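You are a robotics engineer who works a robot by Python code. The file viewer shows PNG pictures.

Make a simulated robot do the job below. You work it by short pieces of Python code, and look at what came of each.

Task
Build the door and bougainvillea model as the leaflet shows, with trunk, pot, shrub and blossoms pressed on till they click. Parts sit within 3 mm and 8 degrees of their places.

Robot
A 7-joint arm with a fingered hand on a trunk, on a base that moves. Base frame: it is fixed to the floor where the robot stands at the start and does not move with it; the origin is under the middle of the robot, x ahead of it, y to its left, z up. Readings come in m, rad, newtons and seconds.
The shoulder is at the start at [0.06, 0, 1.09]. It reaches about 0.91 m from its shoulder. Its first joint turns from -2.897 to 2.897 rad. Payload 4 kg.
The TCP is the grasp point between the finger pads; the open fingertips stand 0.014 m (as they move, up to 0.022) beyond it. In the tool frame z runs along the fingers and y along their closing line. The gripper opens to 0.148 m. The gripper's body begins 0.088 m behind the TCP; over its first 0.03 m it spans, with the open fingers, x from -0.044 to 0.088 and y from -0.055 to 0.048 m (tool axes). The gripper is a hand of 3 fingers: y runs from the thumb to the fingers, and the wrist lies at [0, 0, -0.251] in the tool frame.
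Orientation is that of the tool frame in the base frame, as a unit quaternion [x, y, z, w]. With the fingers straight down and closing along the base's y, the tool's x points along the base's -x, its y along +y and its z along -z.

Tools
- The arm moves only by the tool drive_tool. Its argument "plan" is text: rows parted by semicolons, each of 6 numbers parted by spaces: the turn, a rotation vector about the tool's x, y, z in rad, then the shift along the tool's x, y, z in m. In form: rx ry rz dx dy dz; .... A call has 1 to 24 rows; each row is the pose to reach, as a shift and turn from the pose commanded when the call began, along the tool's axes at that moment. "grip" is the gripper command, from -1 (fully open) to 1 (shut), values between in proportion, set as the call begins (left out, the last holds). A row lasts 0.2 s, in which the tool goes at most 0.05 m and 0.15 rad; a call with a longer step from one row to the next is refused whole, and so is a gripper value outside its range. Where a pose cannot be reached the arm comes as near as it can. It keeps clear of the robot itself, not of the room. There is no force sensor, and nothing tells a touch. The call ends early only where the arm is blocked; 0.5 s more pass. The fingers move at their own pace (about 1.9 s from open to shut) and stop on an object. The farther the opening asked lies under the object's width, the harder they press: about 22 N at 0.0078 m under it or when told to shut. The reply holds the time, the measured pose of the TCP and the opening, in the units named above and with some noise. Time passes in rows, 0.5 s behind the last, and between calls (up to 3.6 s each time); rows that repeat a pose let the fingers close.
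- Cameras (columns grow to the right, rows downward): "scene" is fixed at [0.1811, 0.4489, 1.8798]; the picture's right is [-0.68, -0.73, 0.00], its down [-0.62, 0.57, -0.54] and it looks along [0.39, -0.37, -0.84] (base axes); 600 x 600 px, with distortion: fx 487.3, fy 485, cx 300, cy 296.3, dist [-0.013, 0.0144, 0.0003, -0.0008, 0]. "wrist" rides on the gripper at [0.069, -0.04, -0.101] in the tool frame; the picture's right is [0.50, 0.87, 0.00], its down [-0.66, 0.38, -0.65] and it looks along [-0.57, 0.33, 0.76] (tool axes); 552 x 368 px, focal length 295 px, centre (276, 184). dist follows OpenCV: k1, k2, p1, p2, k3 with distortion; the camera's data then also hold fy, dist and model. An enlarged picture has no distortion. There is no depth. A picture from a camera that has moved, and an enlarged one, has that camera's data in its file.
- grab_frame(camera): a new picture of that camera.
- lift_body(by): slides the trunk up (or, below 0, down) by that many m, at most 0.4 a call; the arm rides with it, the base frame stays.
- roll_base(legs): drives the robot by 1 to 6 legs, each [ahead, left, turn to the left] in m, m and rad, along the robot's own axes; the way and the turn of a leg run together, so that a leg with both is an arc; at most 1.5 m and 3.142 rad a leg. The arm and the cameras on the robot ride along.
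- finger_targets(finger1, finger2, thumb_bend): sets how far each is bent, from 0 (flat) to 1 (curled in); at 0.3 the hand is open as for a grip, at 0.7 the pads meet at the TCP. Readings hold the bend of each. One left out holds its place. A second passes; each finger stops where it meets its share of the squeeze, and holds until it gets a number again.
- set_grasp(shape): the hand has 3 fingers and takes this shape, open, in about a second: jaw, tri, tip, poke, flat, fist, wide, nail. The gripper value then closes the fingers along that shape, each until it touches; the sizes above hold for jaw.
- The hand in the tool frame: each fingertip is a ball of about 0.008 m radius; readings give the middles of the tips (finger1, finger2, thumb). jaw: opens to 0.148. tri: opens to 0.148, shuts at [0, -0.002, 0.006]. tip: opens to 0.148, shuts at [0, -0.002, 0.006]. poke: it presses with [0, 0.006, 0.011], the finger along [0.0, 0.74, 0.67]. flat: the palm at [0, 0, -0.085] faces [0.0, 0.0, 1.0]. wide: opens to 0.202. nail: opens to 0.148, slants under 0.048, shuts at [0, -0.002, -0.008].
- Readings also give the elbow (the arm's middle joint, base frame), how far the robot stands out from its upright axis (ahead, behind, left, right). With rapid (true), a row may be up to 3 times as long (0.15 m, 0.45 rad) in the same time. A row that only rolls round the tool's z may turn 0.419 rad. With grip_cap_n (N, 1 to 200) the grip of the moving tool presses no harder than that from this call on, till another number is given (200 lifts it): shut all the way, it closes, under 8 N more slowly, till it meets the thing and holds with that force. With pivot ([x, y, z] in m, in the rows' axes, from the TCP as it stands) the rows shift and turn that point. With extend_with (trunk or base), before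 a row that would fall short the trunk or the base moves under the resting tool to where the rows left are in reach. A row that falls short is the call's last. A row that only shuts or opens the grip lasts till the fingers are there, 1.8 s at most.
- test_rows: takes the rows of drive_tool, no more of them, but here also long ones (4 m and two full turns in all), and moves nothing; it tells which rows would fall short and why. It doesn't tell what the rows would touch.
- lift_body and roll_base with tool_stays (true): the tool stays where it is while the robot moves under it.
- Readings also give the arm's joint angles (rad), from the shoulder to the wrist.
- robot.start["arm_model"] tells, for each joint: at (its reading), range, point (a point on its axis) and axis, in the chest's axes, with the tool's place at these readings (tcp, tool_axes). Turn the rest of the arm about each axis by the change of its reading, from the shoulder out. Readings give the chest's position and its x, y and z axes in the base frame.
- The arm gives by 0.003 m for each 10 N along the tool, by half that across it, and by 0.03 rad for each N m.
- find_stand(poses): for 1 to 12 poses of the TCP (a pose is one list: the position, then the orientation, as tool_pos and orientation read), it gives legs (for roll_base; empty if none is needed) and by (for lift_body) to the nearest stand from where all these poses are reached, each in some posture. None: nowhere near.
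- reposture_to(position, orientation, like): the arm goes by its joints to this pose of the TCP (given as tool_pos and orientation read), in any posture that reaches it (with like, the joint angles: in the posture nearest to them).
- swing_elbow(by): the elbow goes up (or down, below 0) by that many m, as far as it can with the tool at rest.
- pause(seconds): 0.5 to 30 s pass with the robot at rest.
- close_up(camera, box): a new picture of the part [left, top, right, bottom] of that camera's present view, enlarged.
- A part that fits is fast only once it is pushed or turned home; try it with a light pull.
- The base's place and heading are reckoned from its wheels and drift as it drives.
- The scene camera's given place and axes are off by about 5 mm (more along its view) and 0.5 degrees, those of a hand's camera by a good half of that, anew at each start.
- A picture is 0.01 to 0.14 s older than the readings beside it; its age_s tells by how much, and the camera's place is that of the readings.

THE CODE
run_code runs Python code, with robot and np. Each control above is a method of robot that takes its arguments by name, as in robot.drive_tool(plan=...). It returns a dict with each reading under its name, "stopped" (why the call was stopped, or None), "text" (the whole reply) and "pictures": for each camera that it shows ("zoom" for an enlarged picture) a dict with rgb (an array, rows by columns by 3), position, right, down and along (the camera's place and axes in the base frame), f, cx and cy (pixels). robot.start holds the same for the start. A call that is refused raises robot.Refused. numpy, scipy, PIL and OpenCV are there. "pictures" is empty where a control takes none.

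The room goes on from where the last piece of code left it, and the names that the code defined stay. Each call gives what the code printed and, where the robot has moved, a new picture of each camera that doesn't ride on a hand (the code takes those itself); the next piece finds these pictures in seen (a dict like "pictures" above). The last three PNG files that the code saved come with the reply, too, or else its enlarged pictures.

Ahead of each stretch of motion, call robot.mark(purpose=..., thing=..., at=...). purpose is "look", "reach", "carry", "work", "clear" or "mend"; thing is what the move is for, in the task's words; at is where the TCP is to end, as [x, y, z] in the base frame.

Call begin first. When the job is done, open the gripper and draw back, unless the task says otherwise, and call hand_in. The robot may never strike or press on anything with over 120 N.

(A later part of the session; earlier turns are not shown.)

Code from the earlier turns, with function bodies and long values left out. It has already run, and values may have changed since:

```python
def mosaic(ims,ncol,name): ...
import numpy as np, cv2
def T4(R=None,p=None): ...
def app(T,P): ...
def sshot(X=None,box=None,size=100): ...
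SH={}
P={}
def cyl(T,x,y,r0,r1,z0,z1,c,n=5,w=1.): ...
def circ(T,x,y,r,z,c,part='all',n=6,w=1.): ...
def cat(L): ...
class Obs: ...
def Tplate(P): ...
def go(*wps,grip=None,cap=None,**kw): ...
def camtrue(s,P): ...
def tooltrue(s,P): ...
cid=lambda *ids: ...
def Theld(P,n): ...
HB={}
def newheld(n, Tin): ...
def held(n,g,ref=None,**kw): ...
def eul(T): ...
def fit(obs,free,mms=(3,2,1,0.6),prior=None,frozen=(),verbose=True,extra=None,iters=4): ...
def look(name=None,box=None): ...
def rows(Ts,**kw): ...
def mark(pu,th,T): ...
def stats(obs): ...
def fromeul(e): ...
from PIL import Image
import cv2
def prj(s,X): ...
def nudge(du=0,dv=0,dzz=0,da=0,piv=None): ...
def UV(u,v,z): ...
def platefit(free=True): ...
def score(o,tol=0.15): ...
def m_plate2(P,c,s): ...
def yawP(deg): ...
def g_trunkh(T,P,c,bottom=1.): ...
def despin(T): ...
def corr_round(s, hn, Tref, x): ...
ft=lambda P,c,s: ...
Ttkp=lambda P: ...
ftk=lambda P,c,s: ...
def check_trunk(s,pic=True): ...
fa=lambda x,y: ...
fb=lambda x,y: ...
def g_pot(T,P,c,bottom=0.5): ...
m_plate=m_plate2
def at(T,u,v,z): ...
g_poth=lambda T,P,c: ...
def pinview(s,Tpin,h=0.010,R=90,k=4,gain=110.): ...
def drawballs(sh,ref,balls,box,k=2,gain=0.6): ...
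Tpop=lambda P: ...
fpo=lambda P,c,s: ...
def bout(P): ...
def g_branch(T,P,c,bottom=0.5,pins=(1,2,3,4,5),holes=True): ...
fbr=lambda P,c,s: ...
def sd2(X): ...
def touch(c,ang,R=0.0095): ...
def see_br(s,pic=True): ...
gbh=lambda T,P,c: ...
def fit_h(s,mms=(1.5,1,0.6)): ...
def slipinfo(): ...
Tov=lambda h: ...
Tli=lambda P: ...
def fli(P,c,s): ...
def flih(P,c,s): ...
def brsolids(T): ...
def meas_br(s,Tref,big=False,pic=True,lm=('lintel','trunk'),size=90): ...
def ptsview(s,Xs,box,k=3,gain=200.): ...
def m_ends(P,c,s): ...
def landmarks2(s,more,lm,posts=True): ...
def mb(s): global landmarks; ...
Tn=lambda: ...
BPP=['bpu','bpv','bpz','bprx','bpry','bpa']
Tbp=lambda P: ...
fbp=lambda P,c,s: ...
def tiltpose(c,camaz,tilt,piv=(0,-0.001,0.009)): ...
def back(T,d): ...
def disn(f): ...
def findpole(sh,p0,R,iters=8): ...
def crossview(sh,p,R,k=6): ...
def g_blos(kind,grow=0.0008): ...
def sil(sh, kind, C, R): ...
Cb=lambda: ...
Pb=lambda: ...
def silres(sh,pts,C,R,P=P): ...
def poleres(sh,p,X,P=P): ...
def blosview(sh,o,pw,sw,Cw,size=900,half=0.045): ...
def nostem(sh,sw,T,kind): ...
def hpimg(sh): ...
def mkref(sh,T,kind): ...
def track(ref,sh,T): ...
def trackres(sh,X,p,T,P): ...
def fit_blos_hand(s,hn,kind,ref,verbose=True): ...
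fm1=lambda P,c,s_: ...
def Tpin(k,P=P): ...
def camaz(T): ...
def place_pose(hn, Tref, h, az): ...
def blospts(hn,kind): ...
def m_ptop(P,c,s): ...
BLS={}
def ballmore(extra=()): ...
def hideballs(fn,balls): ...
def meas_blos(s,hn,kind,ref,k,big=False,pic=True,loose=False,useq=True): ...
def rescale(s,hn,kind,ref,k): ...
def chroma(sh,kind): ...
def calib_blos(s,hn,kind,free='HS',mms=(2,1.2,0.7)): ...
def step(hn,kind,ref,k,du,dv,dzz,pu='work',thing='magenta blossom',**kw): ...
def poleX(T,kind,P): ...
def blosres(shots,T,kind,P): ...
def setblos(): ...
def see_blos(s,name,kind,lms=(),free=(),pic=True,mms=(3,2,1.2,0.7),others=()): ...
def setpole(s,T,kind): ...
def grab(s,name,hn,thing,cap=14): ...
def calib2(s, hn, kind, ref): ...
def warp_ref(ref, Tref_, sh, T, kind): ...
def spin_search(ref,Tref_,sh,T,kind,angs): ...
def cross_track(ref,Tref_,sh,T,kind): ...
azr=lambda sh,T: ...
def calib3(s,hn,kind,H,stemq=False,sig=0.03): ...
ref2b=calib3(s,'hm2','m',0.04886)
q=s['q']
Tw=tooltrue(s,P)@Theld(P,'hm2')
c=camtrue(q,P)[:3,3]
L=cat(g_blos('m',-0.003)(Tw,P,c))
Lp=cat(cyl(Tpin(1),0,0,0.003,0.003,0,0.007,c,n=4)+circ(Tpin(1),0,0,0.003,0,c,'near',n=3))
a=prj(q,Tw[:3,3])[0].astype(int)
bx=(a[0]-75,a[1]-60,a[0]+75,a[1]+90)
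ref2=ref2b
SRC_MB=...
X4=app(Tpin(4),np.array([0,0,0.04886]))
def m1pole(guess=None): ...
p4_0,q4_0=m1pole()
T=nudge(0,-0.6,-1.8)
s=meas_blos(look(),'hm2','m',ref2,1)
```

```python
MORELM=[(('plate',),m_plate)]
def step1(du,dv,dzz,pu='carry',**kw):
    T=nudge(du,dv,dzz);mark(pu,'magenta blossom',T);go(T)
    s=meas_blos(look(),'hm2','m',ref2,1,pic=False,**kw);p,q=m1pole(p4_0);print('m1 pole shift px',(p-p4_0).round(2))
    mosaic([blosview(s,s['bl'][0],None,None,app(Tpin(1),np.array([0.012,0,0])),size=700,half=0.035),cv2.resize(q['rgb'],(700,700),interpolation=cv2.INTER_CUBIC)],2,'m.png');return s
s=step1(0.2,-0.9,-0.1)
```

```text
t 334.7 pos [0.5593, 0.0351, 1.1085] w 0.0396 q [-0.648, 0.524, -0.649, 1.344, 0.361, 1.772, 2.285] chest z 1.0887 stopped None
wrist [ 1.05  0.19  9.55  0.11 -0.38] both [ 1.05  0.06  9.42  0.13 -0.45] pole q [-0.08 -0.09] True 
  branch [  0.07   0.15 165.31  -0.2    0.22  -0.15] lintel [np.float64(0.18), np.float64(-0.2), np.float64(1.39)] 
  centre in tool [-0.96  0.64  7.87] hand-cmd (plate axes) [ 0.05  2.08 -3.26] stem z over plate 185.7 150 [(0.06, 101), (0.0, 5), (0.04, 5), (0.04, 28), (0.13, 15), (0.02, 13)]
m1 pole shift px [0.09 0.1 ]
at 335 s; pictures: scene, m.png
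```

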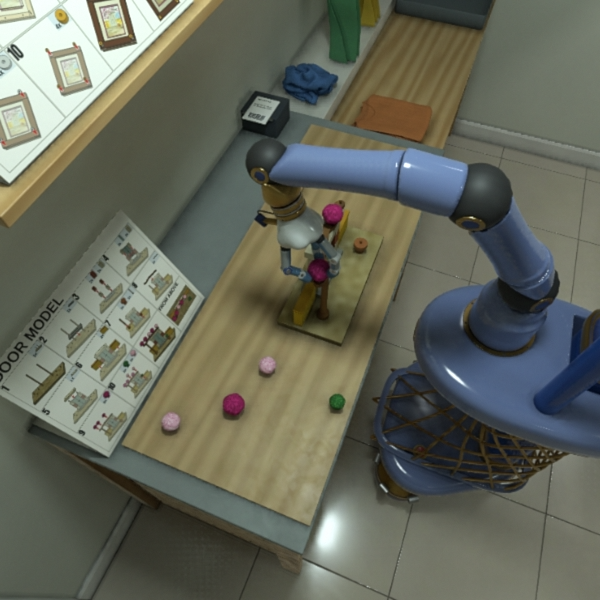

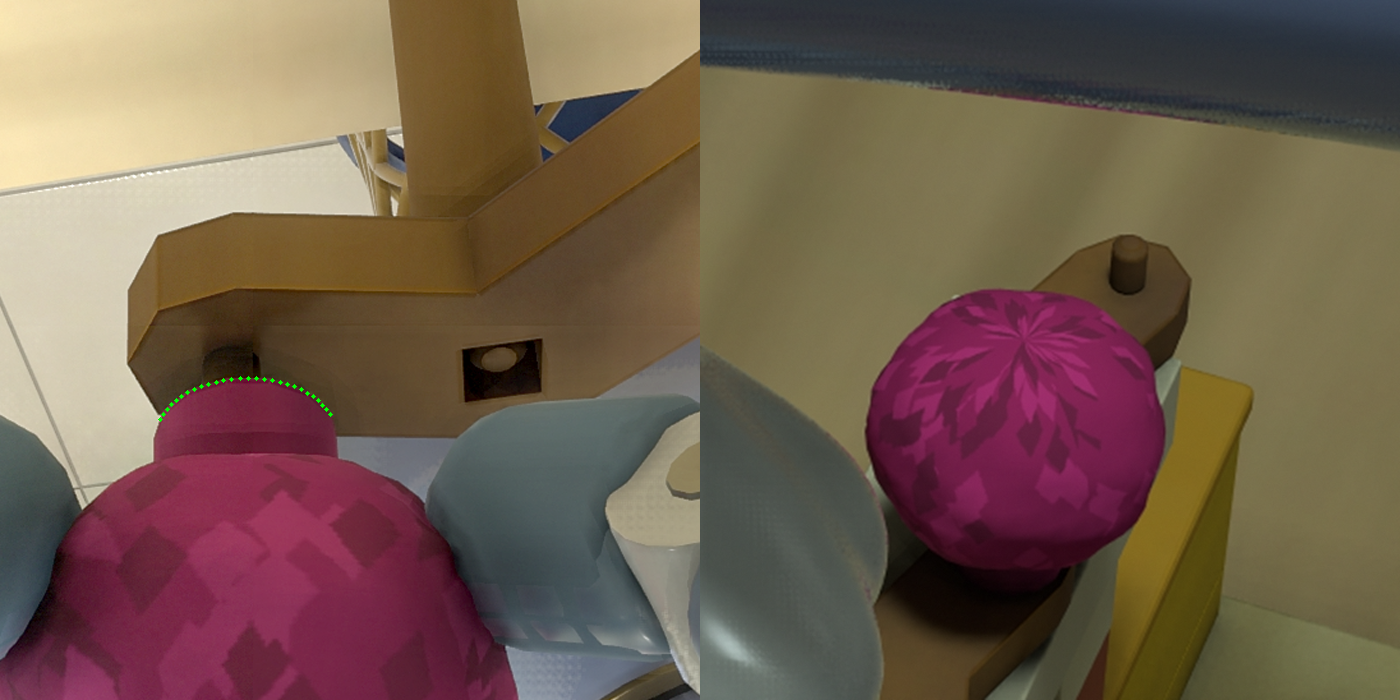

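```python
s=step1(-0.7,-0.1,-0.8)
```

```text
t 335.2 pos [0.5589, 0.0372, 1.1064] w 0.0397 q [-0.649, 0.524, -0.649, 1.344, 0.361, 1.772, 2.288] chest z 1.0887 stopped None
wrist [ 0.09 -0.14  9.23  0.18 -0.52] both [ 0.1  -0.22  9.17  0.22 -0.53] pole q [-0.14  0.  ] True 
  branch [  0.12   0.2  165.25  -0.19   0.22  -0.07] lintel [np.float64(0.18), np.float64(-0.2), np.float64(1.52)] 
  centre in tool [-1.05  0.78  7.83] hand-cmd (plate axes) [-0.19  1.83 -2.85] stem z over plate 185.4 150 [(0.07, 100), (0.01, 5), (0.05, 5), (0.04, 28), (0.29, 11), (0.02, 15)]
m1 pole shift px [-0.05  0.12]
at 335 s; pictures: scene, m.png
```

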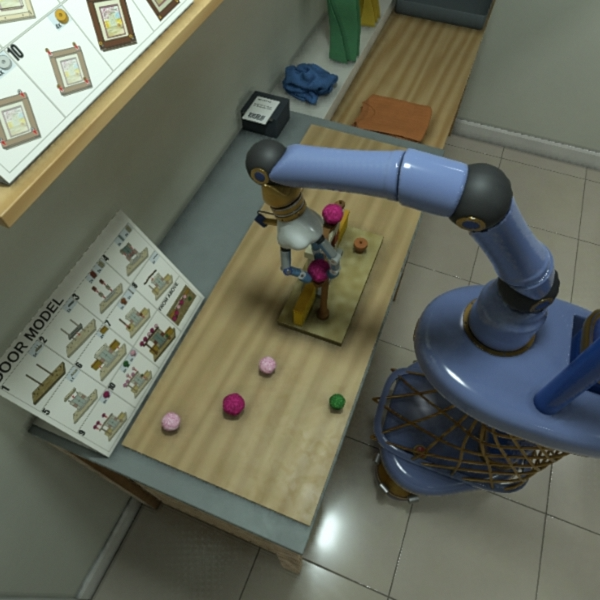

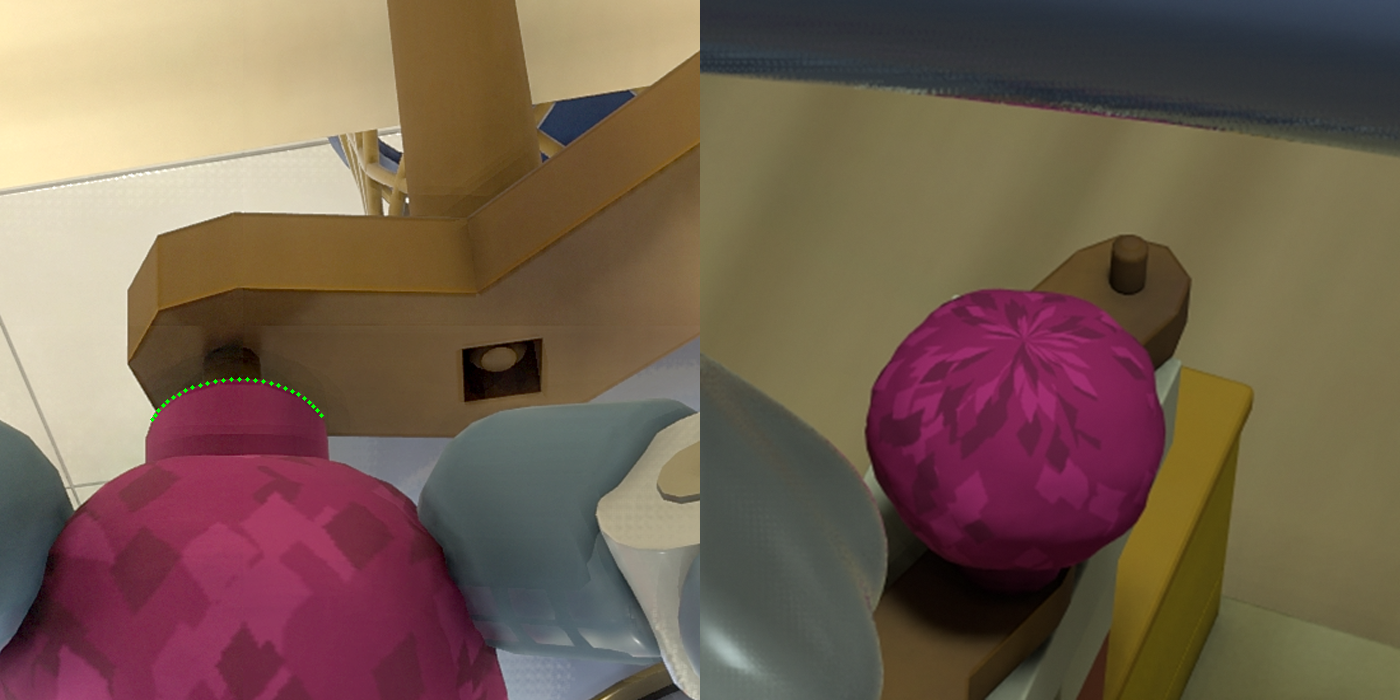

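```python
s=step1(0,0,-1.6)
```

```text
t 335.8 pos [0.5591, 0.0384, 1.1051] w 0.0397 q [-0.649, 0.525, -0.648, 1.347, 0.363, 1.766, 2.286] chest z 1.0887 stopped None
wrist [-0.12  0.01  7.66  0.17 -0.53] both [-0.12 -0.05  7.6   0.2  -0.55] pole q [-0.1   0.01] True 
  branch [  0.1    0.23 165.25  -0.19   0.22  -0.05] lintel [np.float64(0.18), np.float64(-0.2), np.float64(1.45)] 
  centre in tool [-1.03  0.8   7.82] hand-cmd (plate axes) [-0.45  1.98 -2.83] stem z over plate 183.83 150 [(0.07, 94), (0.01, 5), (0.04, 6), (0.04, 27), (0.39, 11), (0.02, 15)]
m1 pole shift px [-0.06  0.07]
at 336 s; pictures: scene, m.png
```

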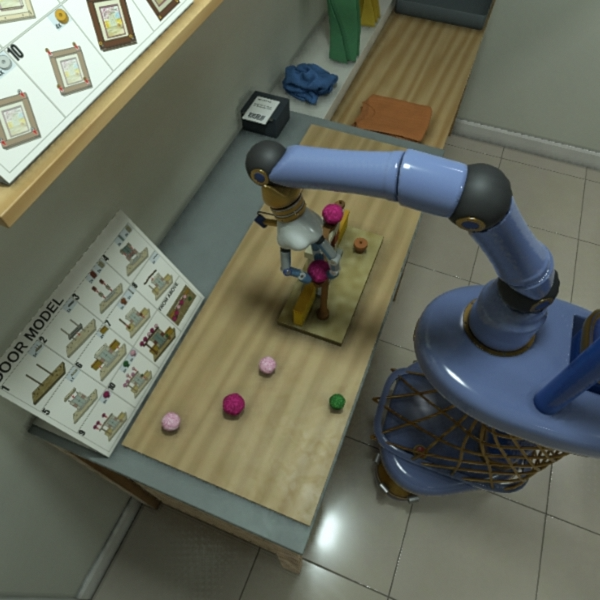

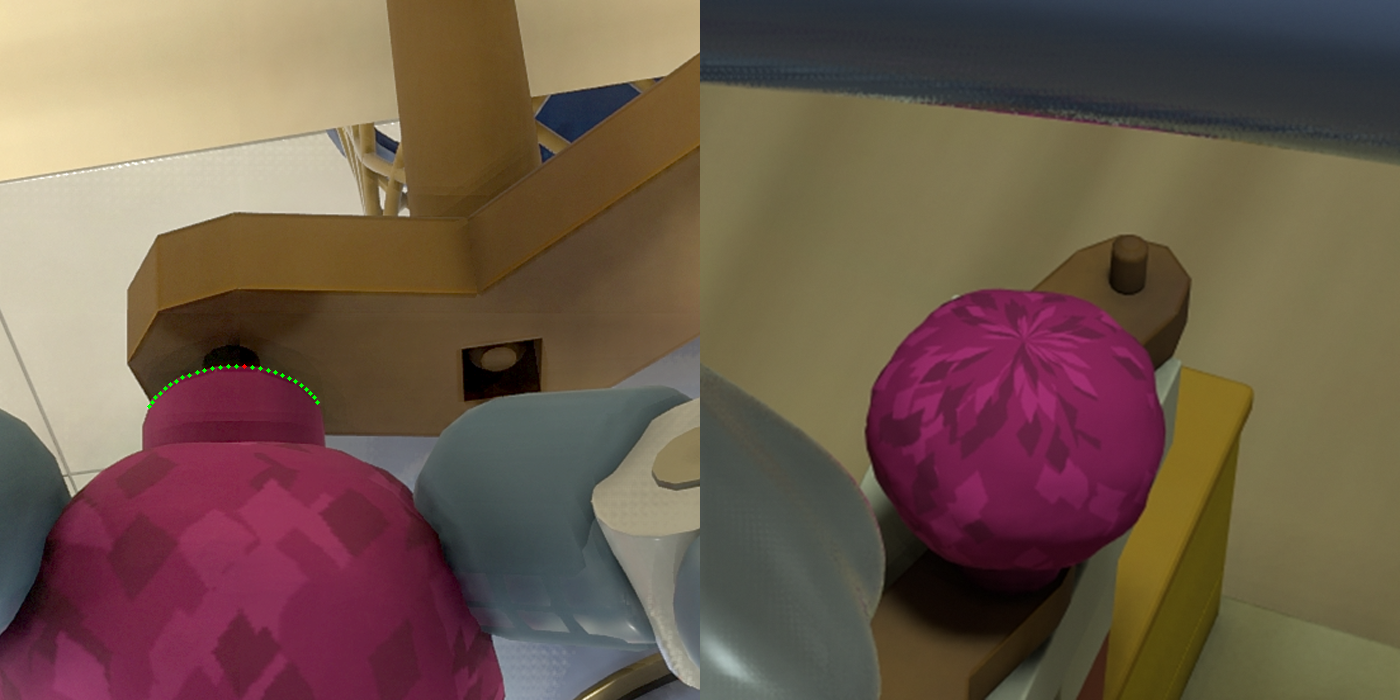

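```python
T=nudge(0.1,-0.15,-1.3);mark('carry','magenta blossom',T);go(T)
p,q=m1pole(p4_0);print('m1 pole shift px',(p-p4_0).round(2))
if np.linalg.norm(p-p4_0)<4: s=step1(0.1,-0.1,-2.2)
else: s=meas_blos(look(),'hm2','m',ref2,1,loose=True)
```

```text
t 336.3 pos [0.5584, 0.0383, 1.1037] w 0.0395 q [-0.649, 0.527, -0.648, 1.349, 0.363, 1.763, 2.286] chest z 1.0887 stopped None
m1 pole shift px [0.04 0.13]
t 337.0 pos [0.5586, 0.0365, 1.1016] w 0.0395 q [-0.649, 0.527, -0.648, 1.358, 0.363, 1.756, 2.283] chest z 1.0887 stopped None
wrist [0.16 0.1  3.59 0.2  0.99] both [ 0.19 -0.01  3.49  0.23  0.95] pole q [-0.07  0.01] True 
  branch [  0.15   0.25 165.27  -0.23   0.26  -0.03] lintel [np.float64(0.16), np.float64(-0.33), np.float64(-0.35)] 
  centre in tool [-0.66  1.06  7.86] hand-cmd (plate axes) [ 0.03  2.15 -3.2 ] stem z over plate 179.86 149 [(0.07, 85), (0.13, 1), (0.03, 9), (0.04, 8), (0.04, 28), (0.3, 9), (0.03, 13)]
m1 pole shift px [-0.07 -0.31]
at 337 s; pictures: scene, m.png
```

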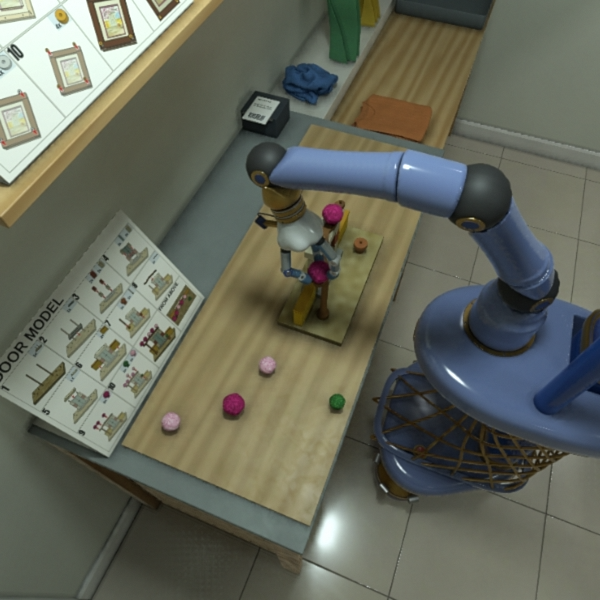

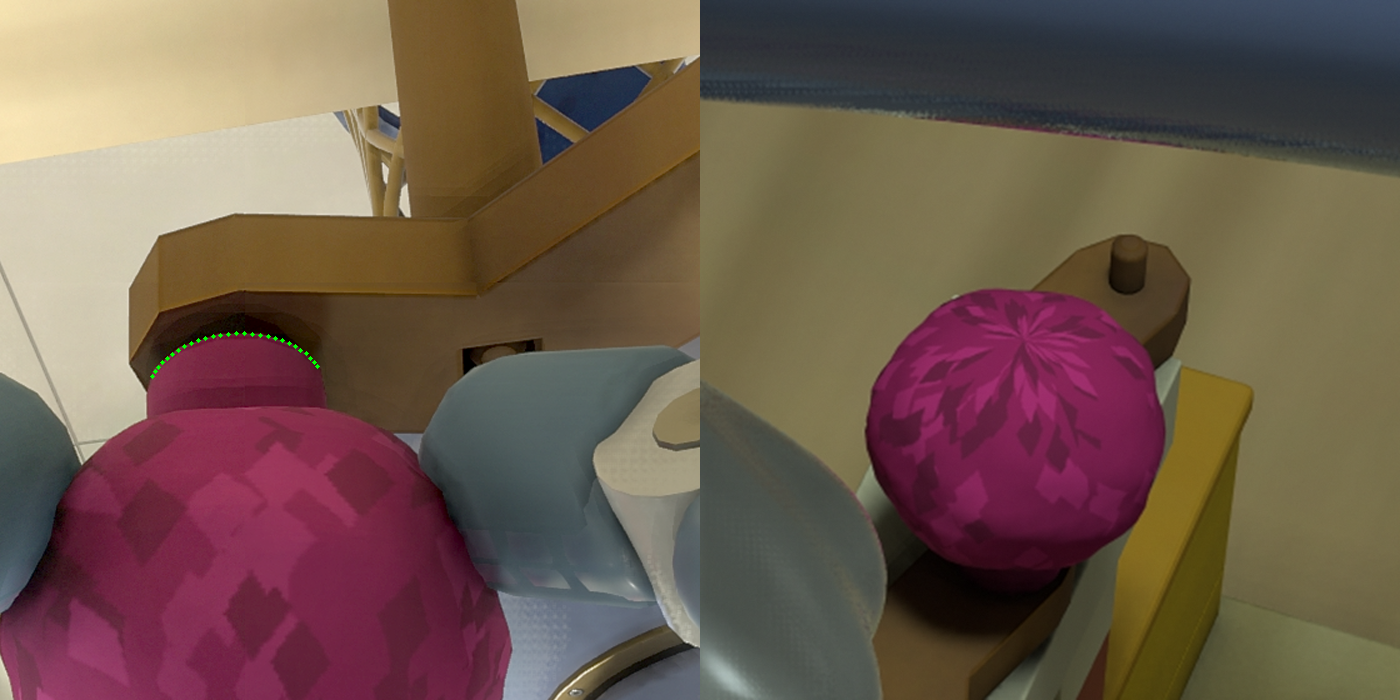

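```python
s=step1(-0.45,0,-2.2)
```

```text
t 337.5 pos [0.5574, 0.0373, 1.0998] w 0.0395 q [-0.651, 0.527, -0.648, 1.361, 0.363, 1.752, 2.285] chest z 1.0886 stopped None
wrist [-0.37 -0.17  2.27  0.26  0.49] both [-0.35 -0.24  2.2   0.29  0.47] pole q [-0.06 -0.04] True 
  branch [  0.14   0.11 165.26  -0.19   0.25  -0.05] lintel [np.float64(0.13), np.float64(-0.34), np.float64(-0.29)] 
  centre in tool [-0.77  1.17  7.86] hand-cmd (plate axes) [-0.34  1.89 -2.4 ] stem z over plate 178.51 148 [(0.08, 86), (0.11, 1), (0.04, 9), (0.05, 8), (0.04, 25), (0.33, 8), (0.02, 12)]
m1 pole shift px [0.72 0.2 ]
at 338 s; pictures: scene, m.png
```

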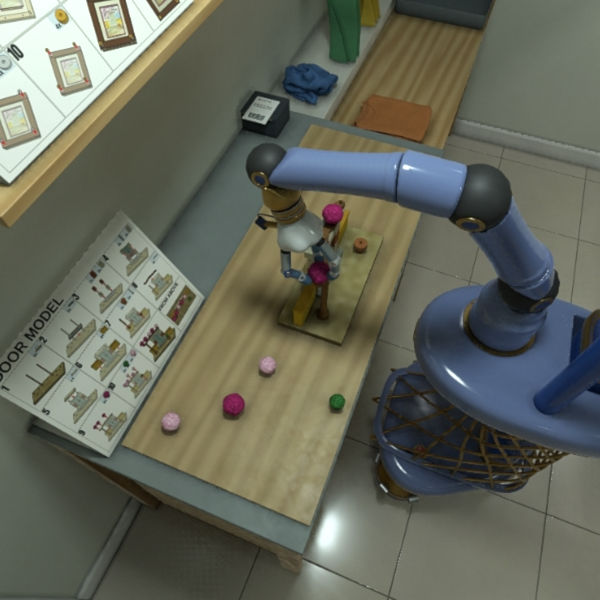

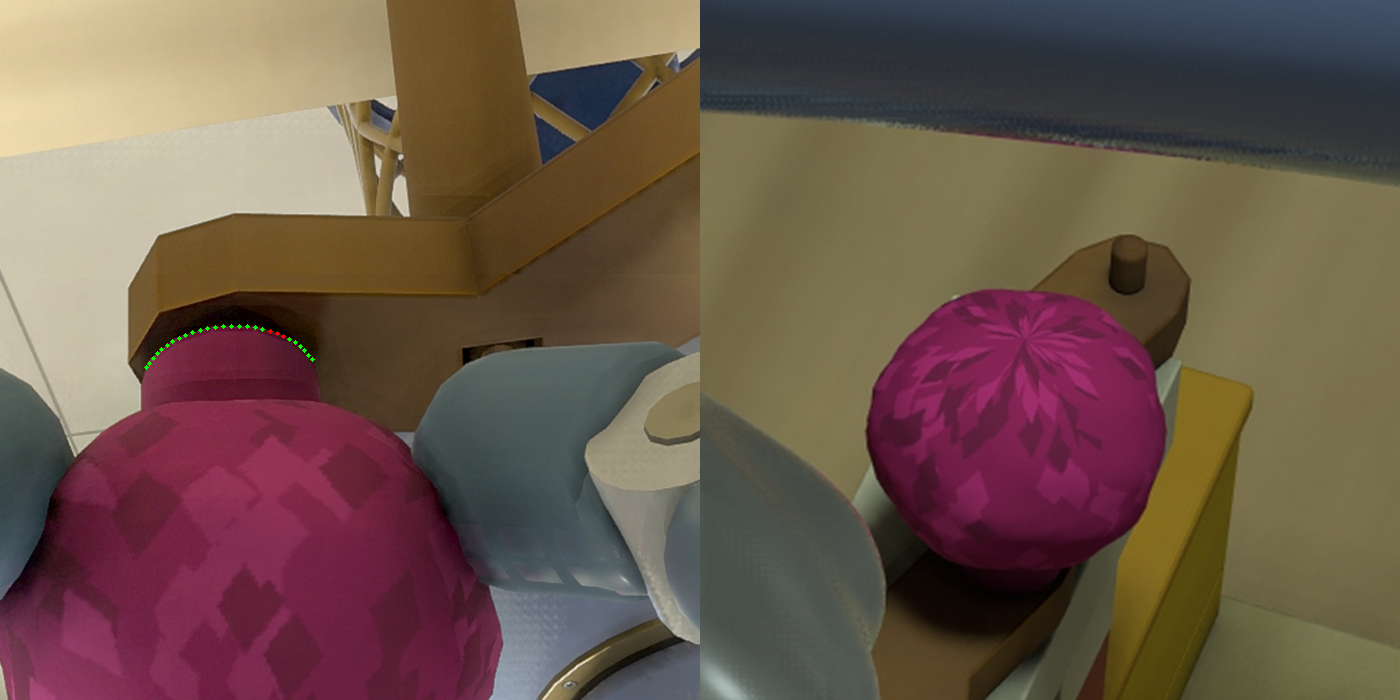

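```python
s=step1(0.1,0.1,-1.7,pu='work')
```

```text
t 338.1 pos [0.5582, 0.039, 1.0977] w 0.0395 q [-0.651, 0.529, -0.646, 1.365, 0.363, 1.749, 2.285] chest z 1.0887 stopped None
wrist [-0.4  -0.22  0.85  0.09  0.49] both [-0.35 -0.36  0.7   0.13  0.44] pole q [-0.04 -0.01] True 
  branch [  0.02   0.18 165.29  -0.18   0.28  -0.02] lintel [np.float64(0.11), np.float64(-0.39), np.float64(-1.2)] 
  centre in tool [-0.81  1.21  7.75] hand-cmd (plate axes) [-0.55  1.78 -2.22] stem z over plate 177.12 149 [(0.07, 85), (0.06, 2), (0.04, 11), (0.05, 9), (0.05, 28), (0.24, 8), (0.03, 10)]
m1 pole shift px [1.32 0.52]
at 338 s; pictures: scene, m.png
```

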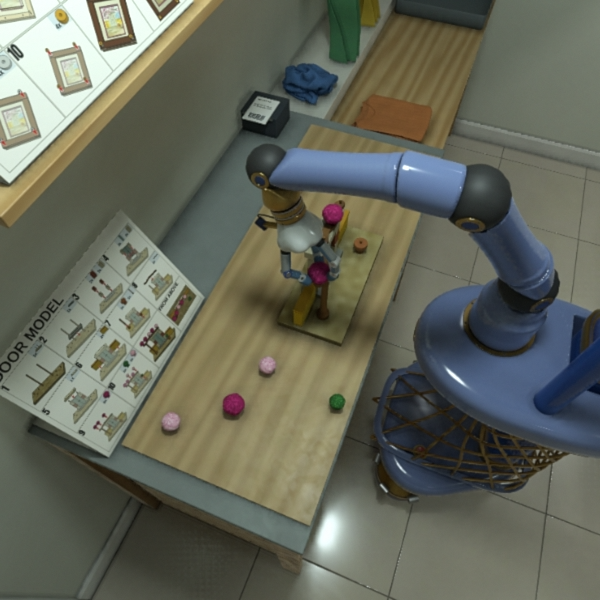

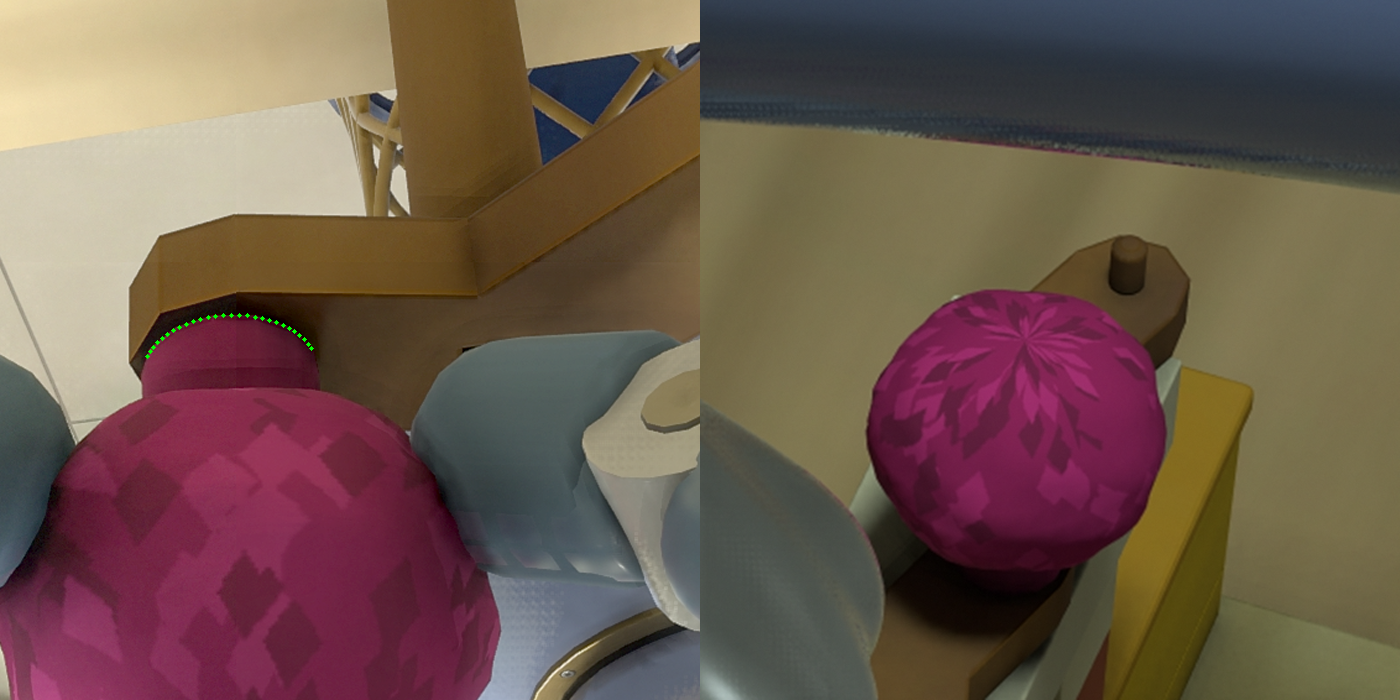

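```python
s=step1(0.1,0.1,-1.0,pu='work')
```

```text
t 338.5 pos [0.5578, 0.0378, 1.0986] w 0.0395 q [-0.649, 0.531, -0.646, 1.365, 0.365, 1.747, 2.283] chest z 1.0887 stopped None
wrist [-0.3  -0.15  0.36 -0.2   0.49] both [-0.28 -0.21  0.29 -0.17  0.48] pole q [-0.08  0.01] True 
  branch [  0.4    0.11 165.26  -0.11   0.19  -0.05] lintel [np.float64(0.14), np.float64(-0.34), np.float64(-0.42)] 
  centre in tool [-0.94  1.16  7.66] hand-cmd (plate axes) [-0.14  1.94 -2.06] stem z over plate 176.39 149 [(0.07, 83), (0.04, 2), (0.02, 11), (0.03, 9), (0.05, 28), (0.34, 7), (0.02, 10)]
m1 pole shift px [-0.42 -1.05]
at 339 s; pictures: scene, m.png
```

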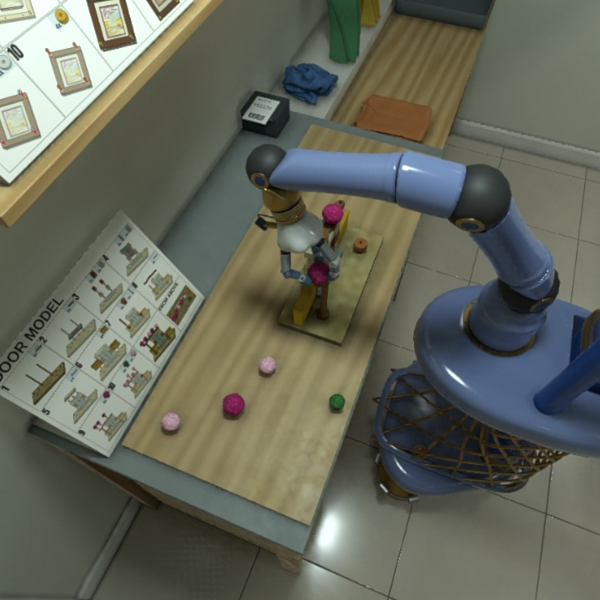

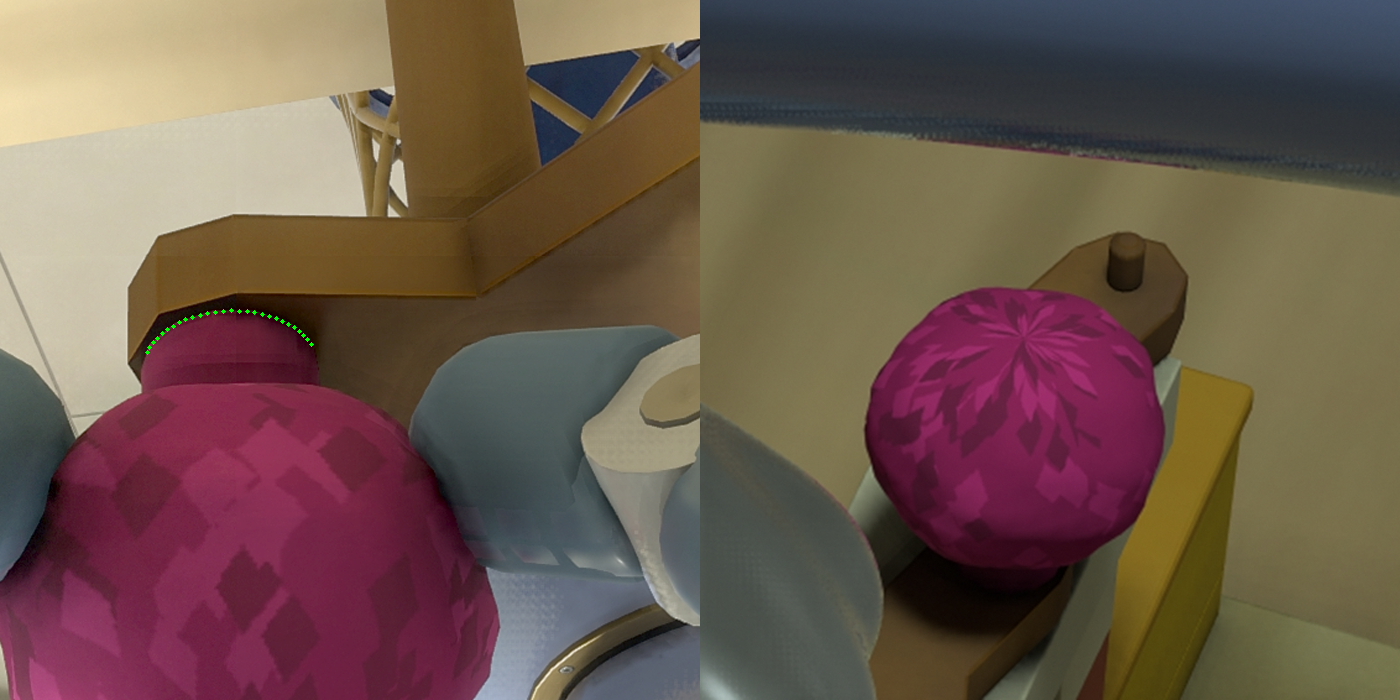

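```python
s=step1(0,0,-1.2,pu='work')
```

```text
t 339.0 pos [0.558, 0.0377, 1.0981] w 0.0395 q [-0.649, 0.532, -0.646, 1.363, 0.365, 1.747, 2.281] chest z 1.0887 stopped None
wrist [-0.3  -0.19 -0.1  -0.68  0.38] both [-0.33 -0.24 -0.11 -0.69  0.42] pole q [-0.04 -0.06] True 
  branch [  0.53  -0.15 165.34  -0.02   0.16  -0.1 ] lintel [np.float64(0.15), np.float64(-0.3), np.float64(0.11)] 
  centre in tool [-1.12  1.1   7.57] hand-cmd (plate axes) [ 0.01  2.02 -1.44] stem z over plate 175.95 148 [(0.06, 81), (0.03, 2), (0.03, 12), (0.02, 9), (0.13, 28), (0.34, 7), (0.02, 10)]
m1 pole shift px [ 1.83 -1.43]
at 339 s; pictures: scene, m.png
```

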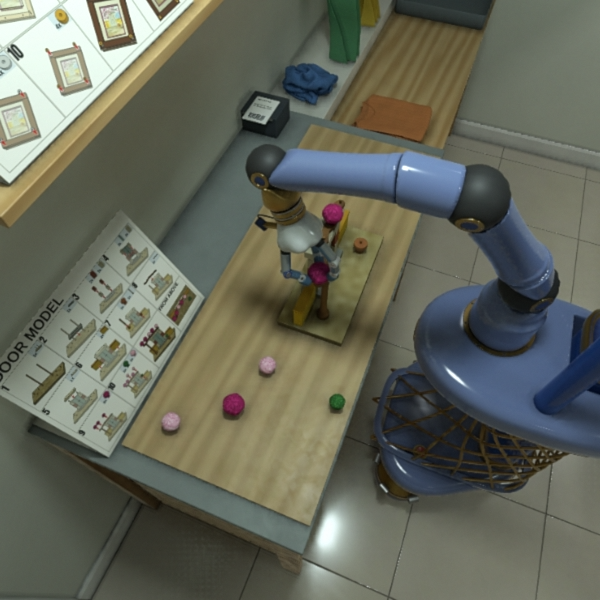

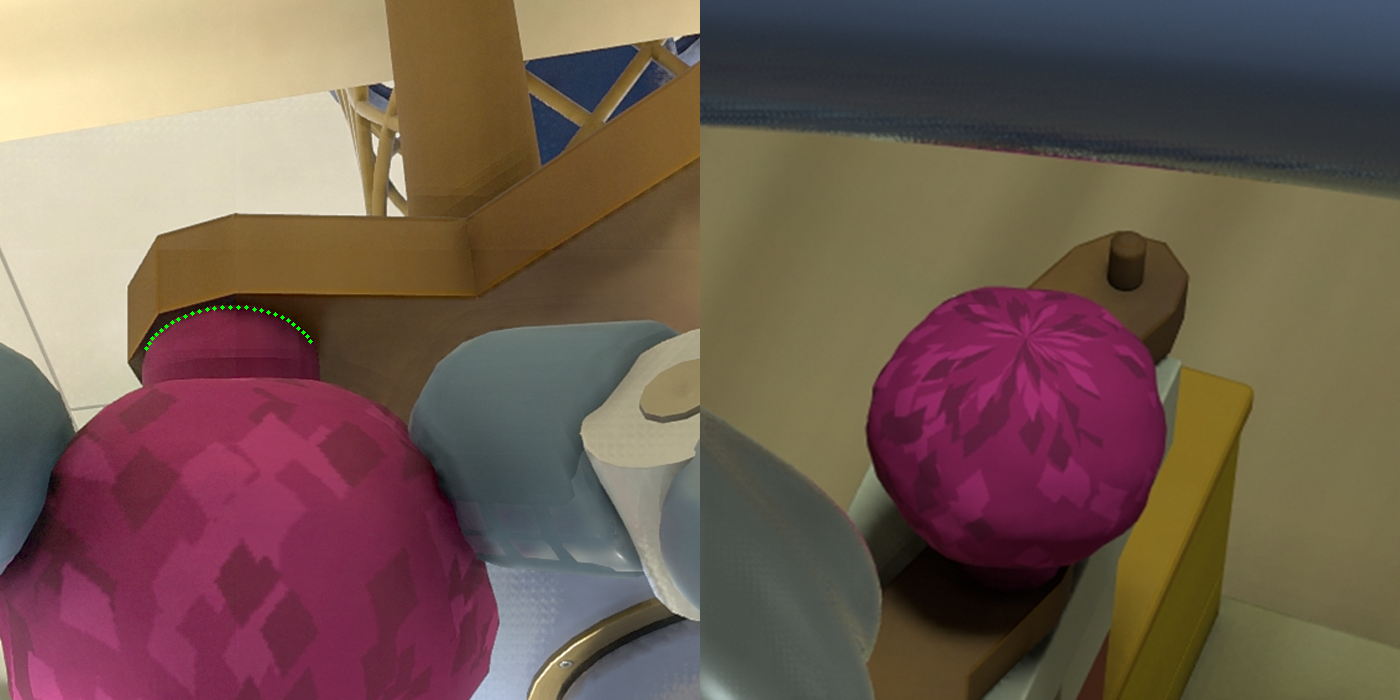

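```python
s=step1(0,0,-1.2,pu='work')
```

```text
t 339.4 pos [0.5584, 0.0381, 1.0972] w 0.0396 q [-0.649, 0.532, -0.646, 1.365, 0.365, 1.747, 2.281] chest z 1.0887 stopped None
wrist [-0.18 -0.33 -0.32 -0.7   0.15] both [-0.14 -0.43 -0.41 -0.7   0.1 ] pole q [0.01 0.17] True 
  branch [  0.6   -0.33 165.5   -0.07   0.13  -0.24] lintel [np.float64(0.16), np.float64(-0.25), np.float64(0.92)] 
  centre in tool [-1.13  1.1   7.3 ] hand-cmd (plate axes) [-0.    1.97 -0.69] stem z over plate 175.75 148 [(0.05, 80), (0.01, 2), (0.04, 13), (0.03, 9), (0.05, 28), (0.19, 7), (0.02, 10)]
m1 pole shift px [ 0.74 -1.29]
at 339 s; pictures: scene, m.png
```

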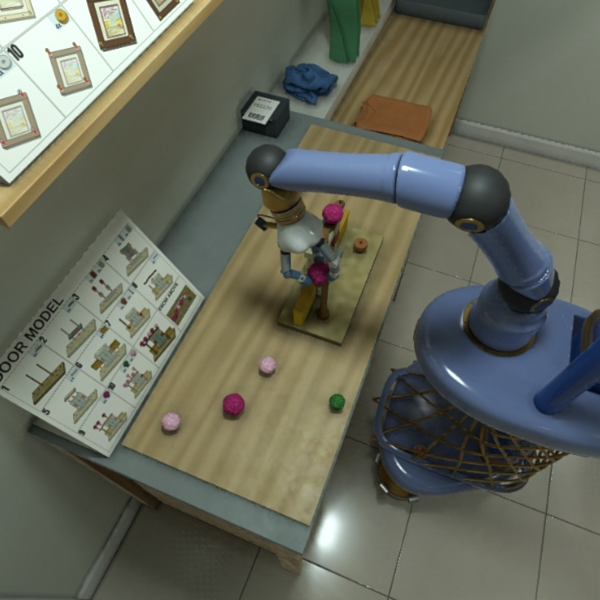

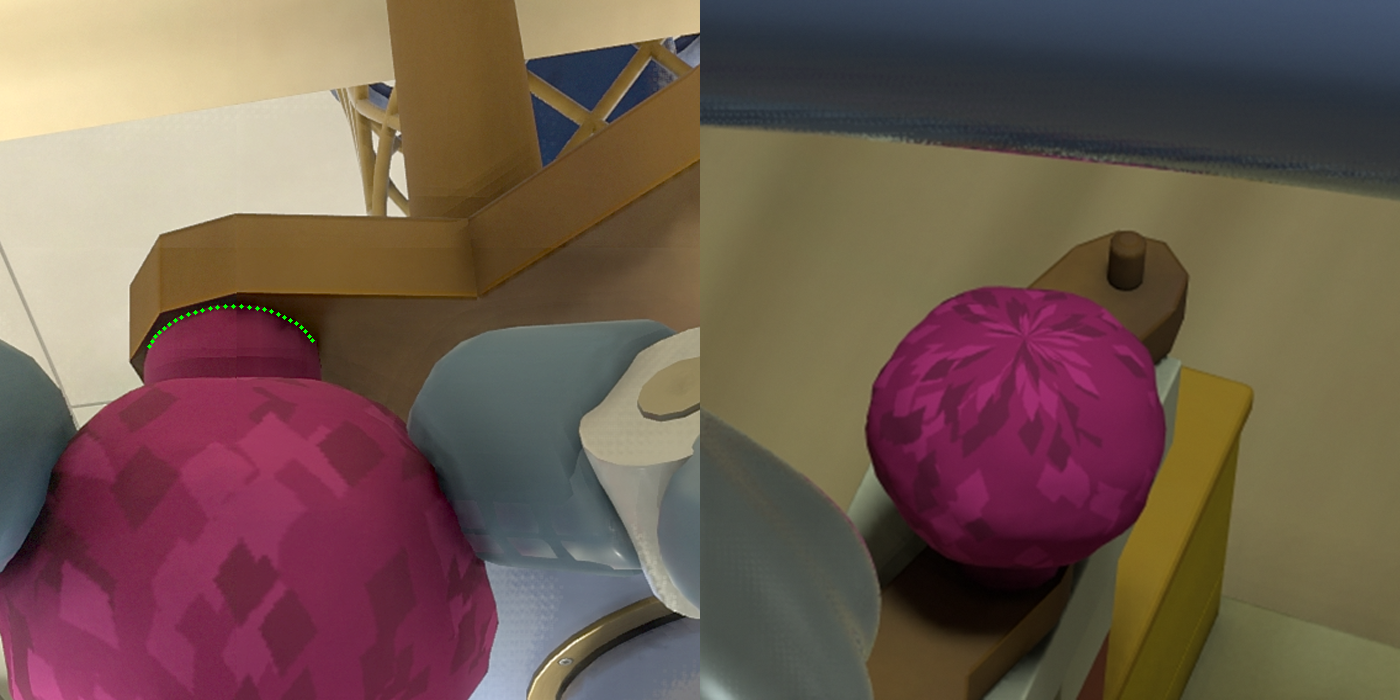

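```python
s=step1(0,0,-1.2,pu='work')
```

```text
t 339.8 pos [0.5577, 0.0382, 1.0958] w 0.0396 q [-0.649, 0.534, -0.644, 1.365, 0.365, 1.745, 2.283] chest z 1.0887 stopped None
wrist [ 1.13 -4.1  -5.4  -0.48 -1.1 ] both [ 1.11 -3.84 -5.96 -0.44 -1.25] pole q [4.   3.13] False 
  branch [ -0.21   1.88 165.1   -0.2    0.26   0.84] lintel [np.float64(0.1), np.float64(0.0), np.float64(-3.52)] 
  centre in tool [-1.45  1.06  7.13] hand-cmd (plate axes) [ 0.84 -1.83 -5.26] stem z over plate 170.22 148 [(0.16, 54), (0.06, 2), (0.11, 12), (0.07, 10), (0.12, 28), (0.22, 5), (0.06, 7)]
m1 pole shift px [-0.3  -7.71]
at 340 s; pictures: scene, m.png
```

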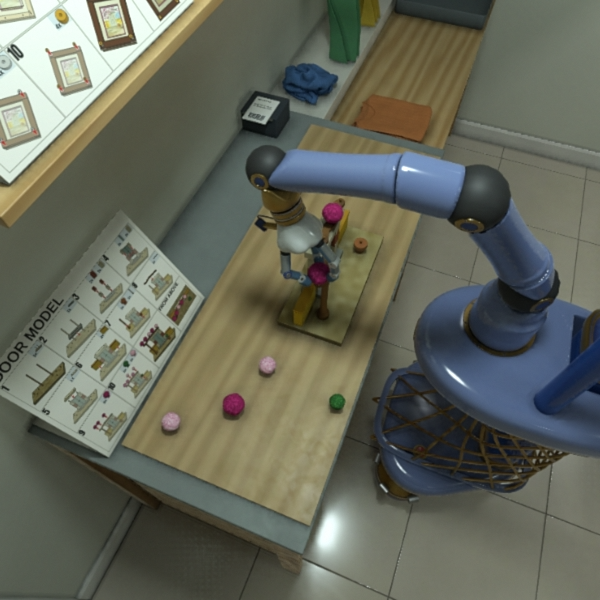

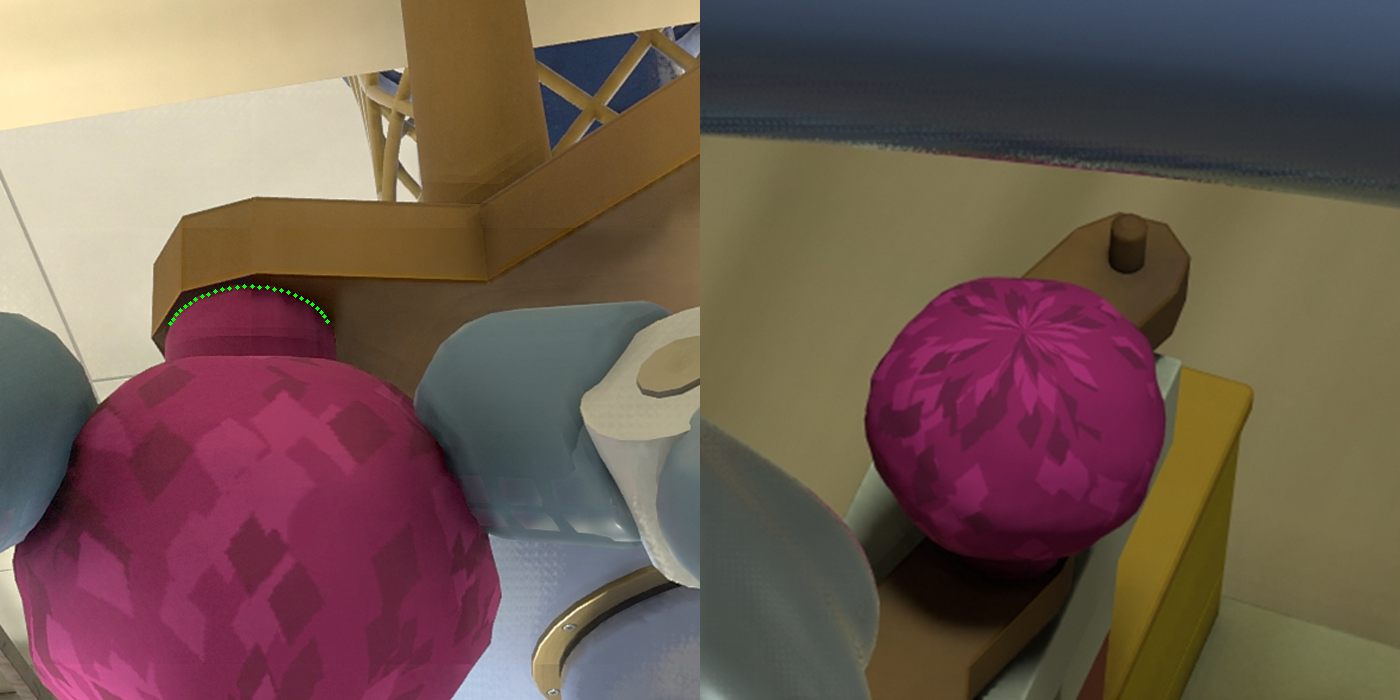

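```python
def rel_fit(s,hn,kind,ref,k,starts=((0,0,0),),pic=False):
    # pose of the blossom on the branch from the wrist picture alone
    fit_blos_hand(s,hn,kind,ref,verbose=False);Tw=Theld(P,hn)
    balls=[(app(tooltrue(s,P)@Tw,np.array([0,0,P[kind+'C']])),P[kind+'R']+0.002),(app(tooltrue(s,P)@Tw,np.array([0,0,0.003])),0.0095)]
    for nm,(kk,kd) in BLS.items(): balls+=[(app(Tpin(kk),np.array([0,0,P[kd+'C']])),P[kd+'R']+0.003),(app(Tpin(kk),np.array([0,0,0.003])),0.0115)]
    pins=tuple(i for i in range(1,6) if i not in [v[0] for v in BLS.values()]+[k]);best=None
    Tloc=T4(None,[P['bp%dx'%k],P['bp%dy'%k],P['brh']]);Rb=np.linalg.inv(tooltrue(s,P))@Tpin(k);Rb[:3,3]=Tw[:3,3]
    for st in starts:
        hp_=newheld('rb',Rb@fromeul([0,0,0,*st]));o=Obs(s,hideballs(lambda P,c,s_:g_branch(tooltrue(s_,P)@Theld(P,'rb')@np.linalg.inv(Tloc),P,c,bottom=0.7,pins=pins),balls))
        fit([o],hp_,mms=(2.5,1.5,1,0.6),prior={n:(0,0.003 if i<3 else 0.05) for i,n in enumerate(hp_)},verbose=False);sc=score(o)
        if best is None or sc>best[0]: best=(sc,Theld(P,'rb').copy(),o)
    HB['rb']=best[1];P.update({'rb_%d'%i:0. for i in range(6)});off=eul(despin(np.linalg.inv(best[1])@Tw))[:5]
    print('blossom on pin',off,'score',best[0],stats([best[2]]),'branch vs plate',eul(np.linalg.inv(Tplate(P))@tooltrue(s,P)@best[1]@np.linalg.inv(Tloc)))
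    if pic: Image.fromarray(blosview(s,[s['bl'][0],best[2]],None,None,(tooltrue(s,P)@Tw)[:3,3],size=900,half=0.06)).save('a.png')
for k_,v in zip(BPP,[0.0005,-0.0002,0.1654,0,0.002,-0.003]): P[k_]=v
P.update(lpu=0.00015,lpv=-0.00025,lpa=0.001)
for n in cid(s['id']): P[n]=0.
names=list(SH.keys());sprev=SH[names[-2]]
ST3=[(0,0,0),(-0.7,-1,0),(0.7,-1,0),(0,-1,0.7),(0,-1,-0.7)]
rel_fit(sprev,'hm2','m',ref2,1,ST3);rel_fit(s,'hm2','m',ref2,1,ST3,pic=True)
```

```text
blossom on pin [-0.23 -0.21 -0.14 -0.56  0.32] score 67 [(0.05, 80)] branch vs plate [  0.65  -0.28 165.68  -0.2   -0.1   -0.12]
blossom on pin [-0.3  -0.34 -0.19 -0.58  0.45] score 66 [(0.06, 80)] branch vs plate [  0.34  -3.11 169.1   -0.21  -1.59   0.06]
at 340 s; pictures: a.png
```

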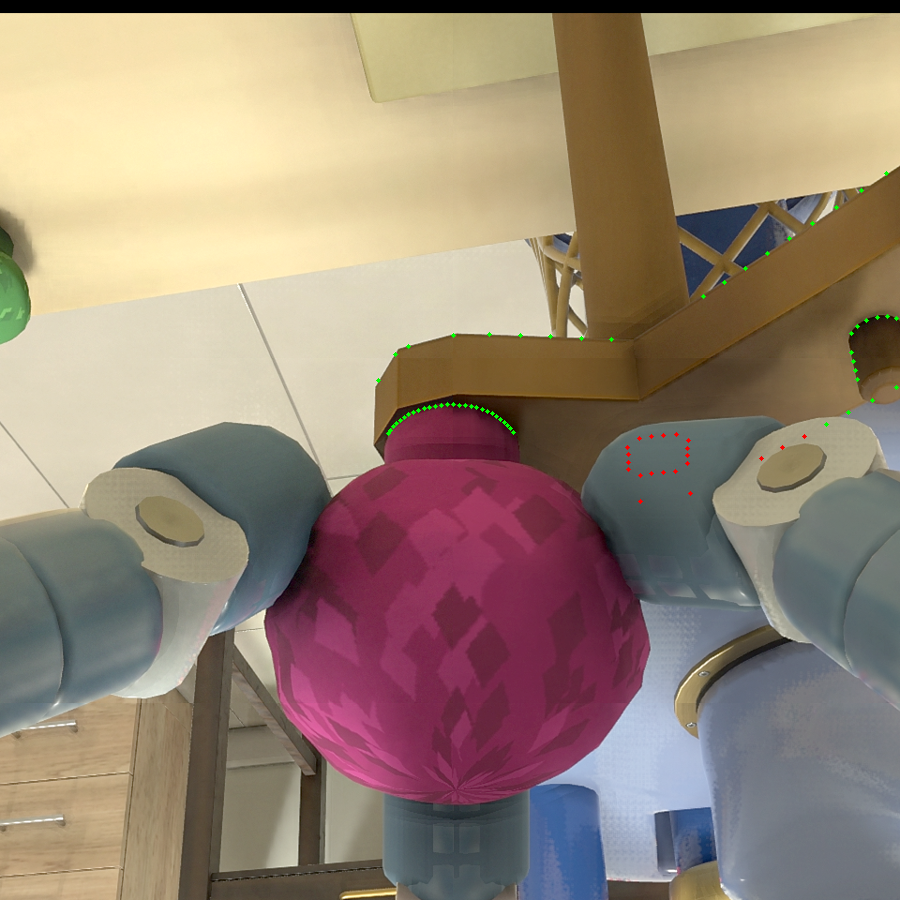

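```python
T=nudge(0,0,5.2);mark('work','magenta blossom',T);rows([nudge(0,0,2.0),nudge(0,0,3.6),T])
s=look();rel_fit(s,'hm2','m',ref2,1,ST3,pic=True);print('m1 pole shift px',(m1pole(p4_0)[0]-p4_0).round(2),(app(Theld(P,'hm2'),np.array([0,0,P['mC']]))*1000).round(2))
```

```text
t 340.6 pos [0.5593, 0.0382, 1.0974] w 0.0397 q [-0.648, 0.531, -0.646, 1.36, 0.365, 1.751, 2.281] chest z 1.0885 stopped None
blossom on pin [-0.27 -0.18 -0.1  -0.73  0.26] score 66 [(0.06, 82)] branch vs plate [ -0.28  -2.1  165.12   0.26   0.47  -0.19]
m1 pole shift px [ 4.15 -0.7 ] [-1.14  1.07  7.71]
at 341 s; pictures: scene, a.png
```

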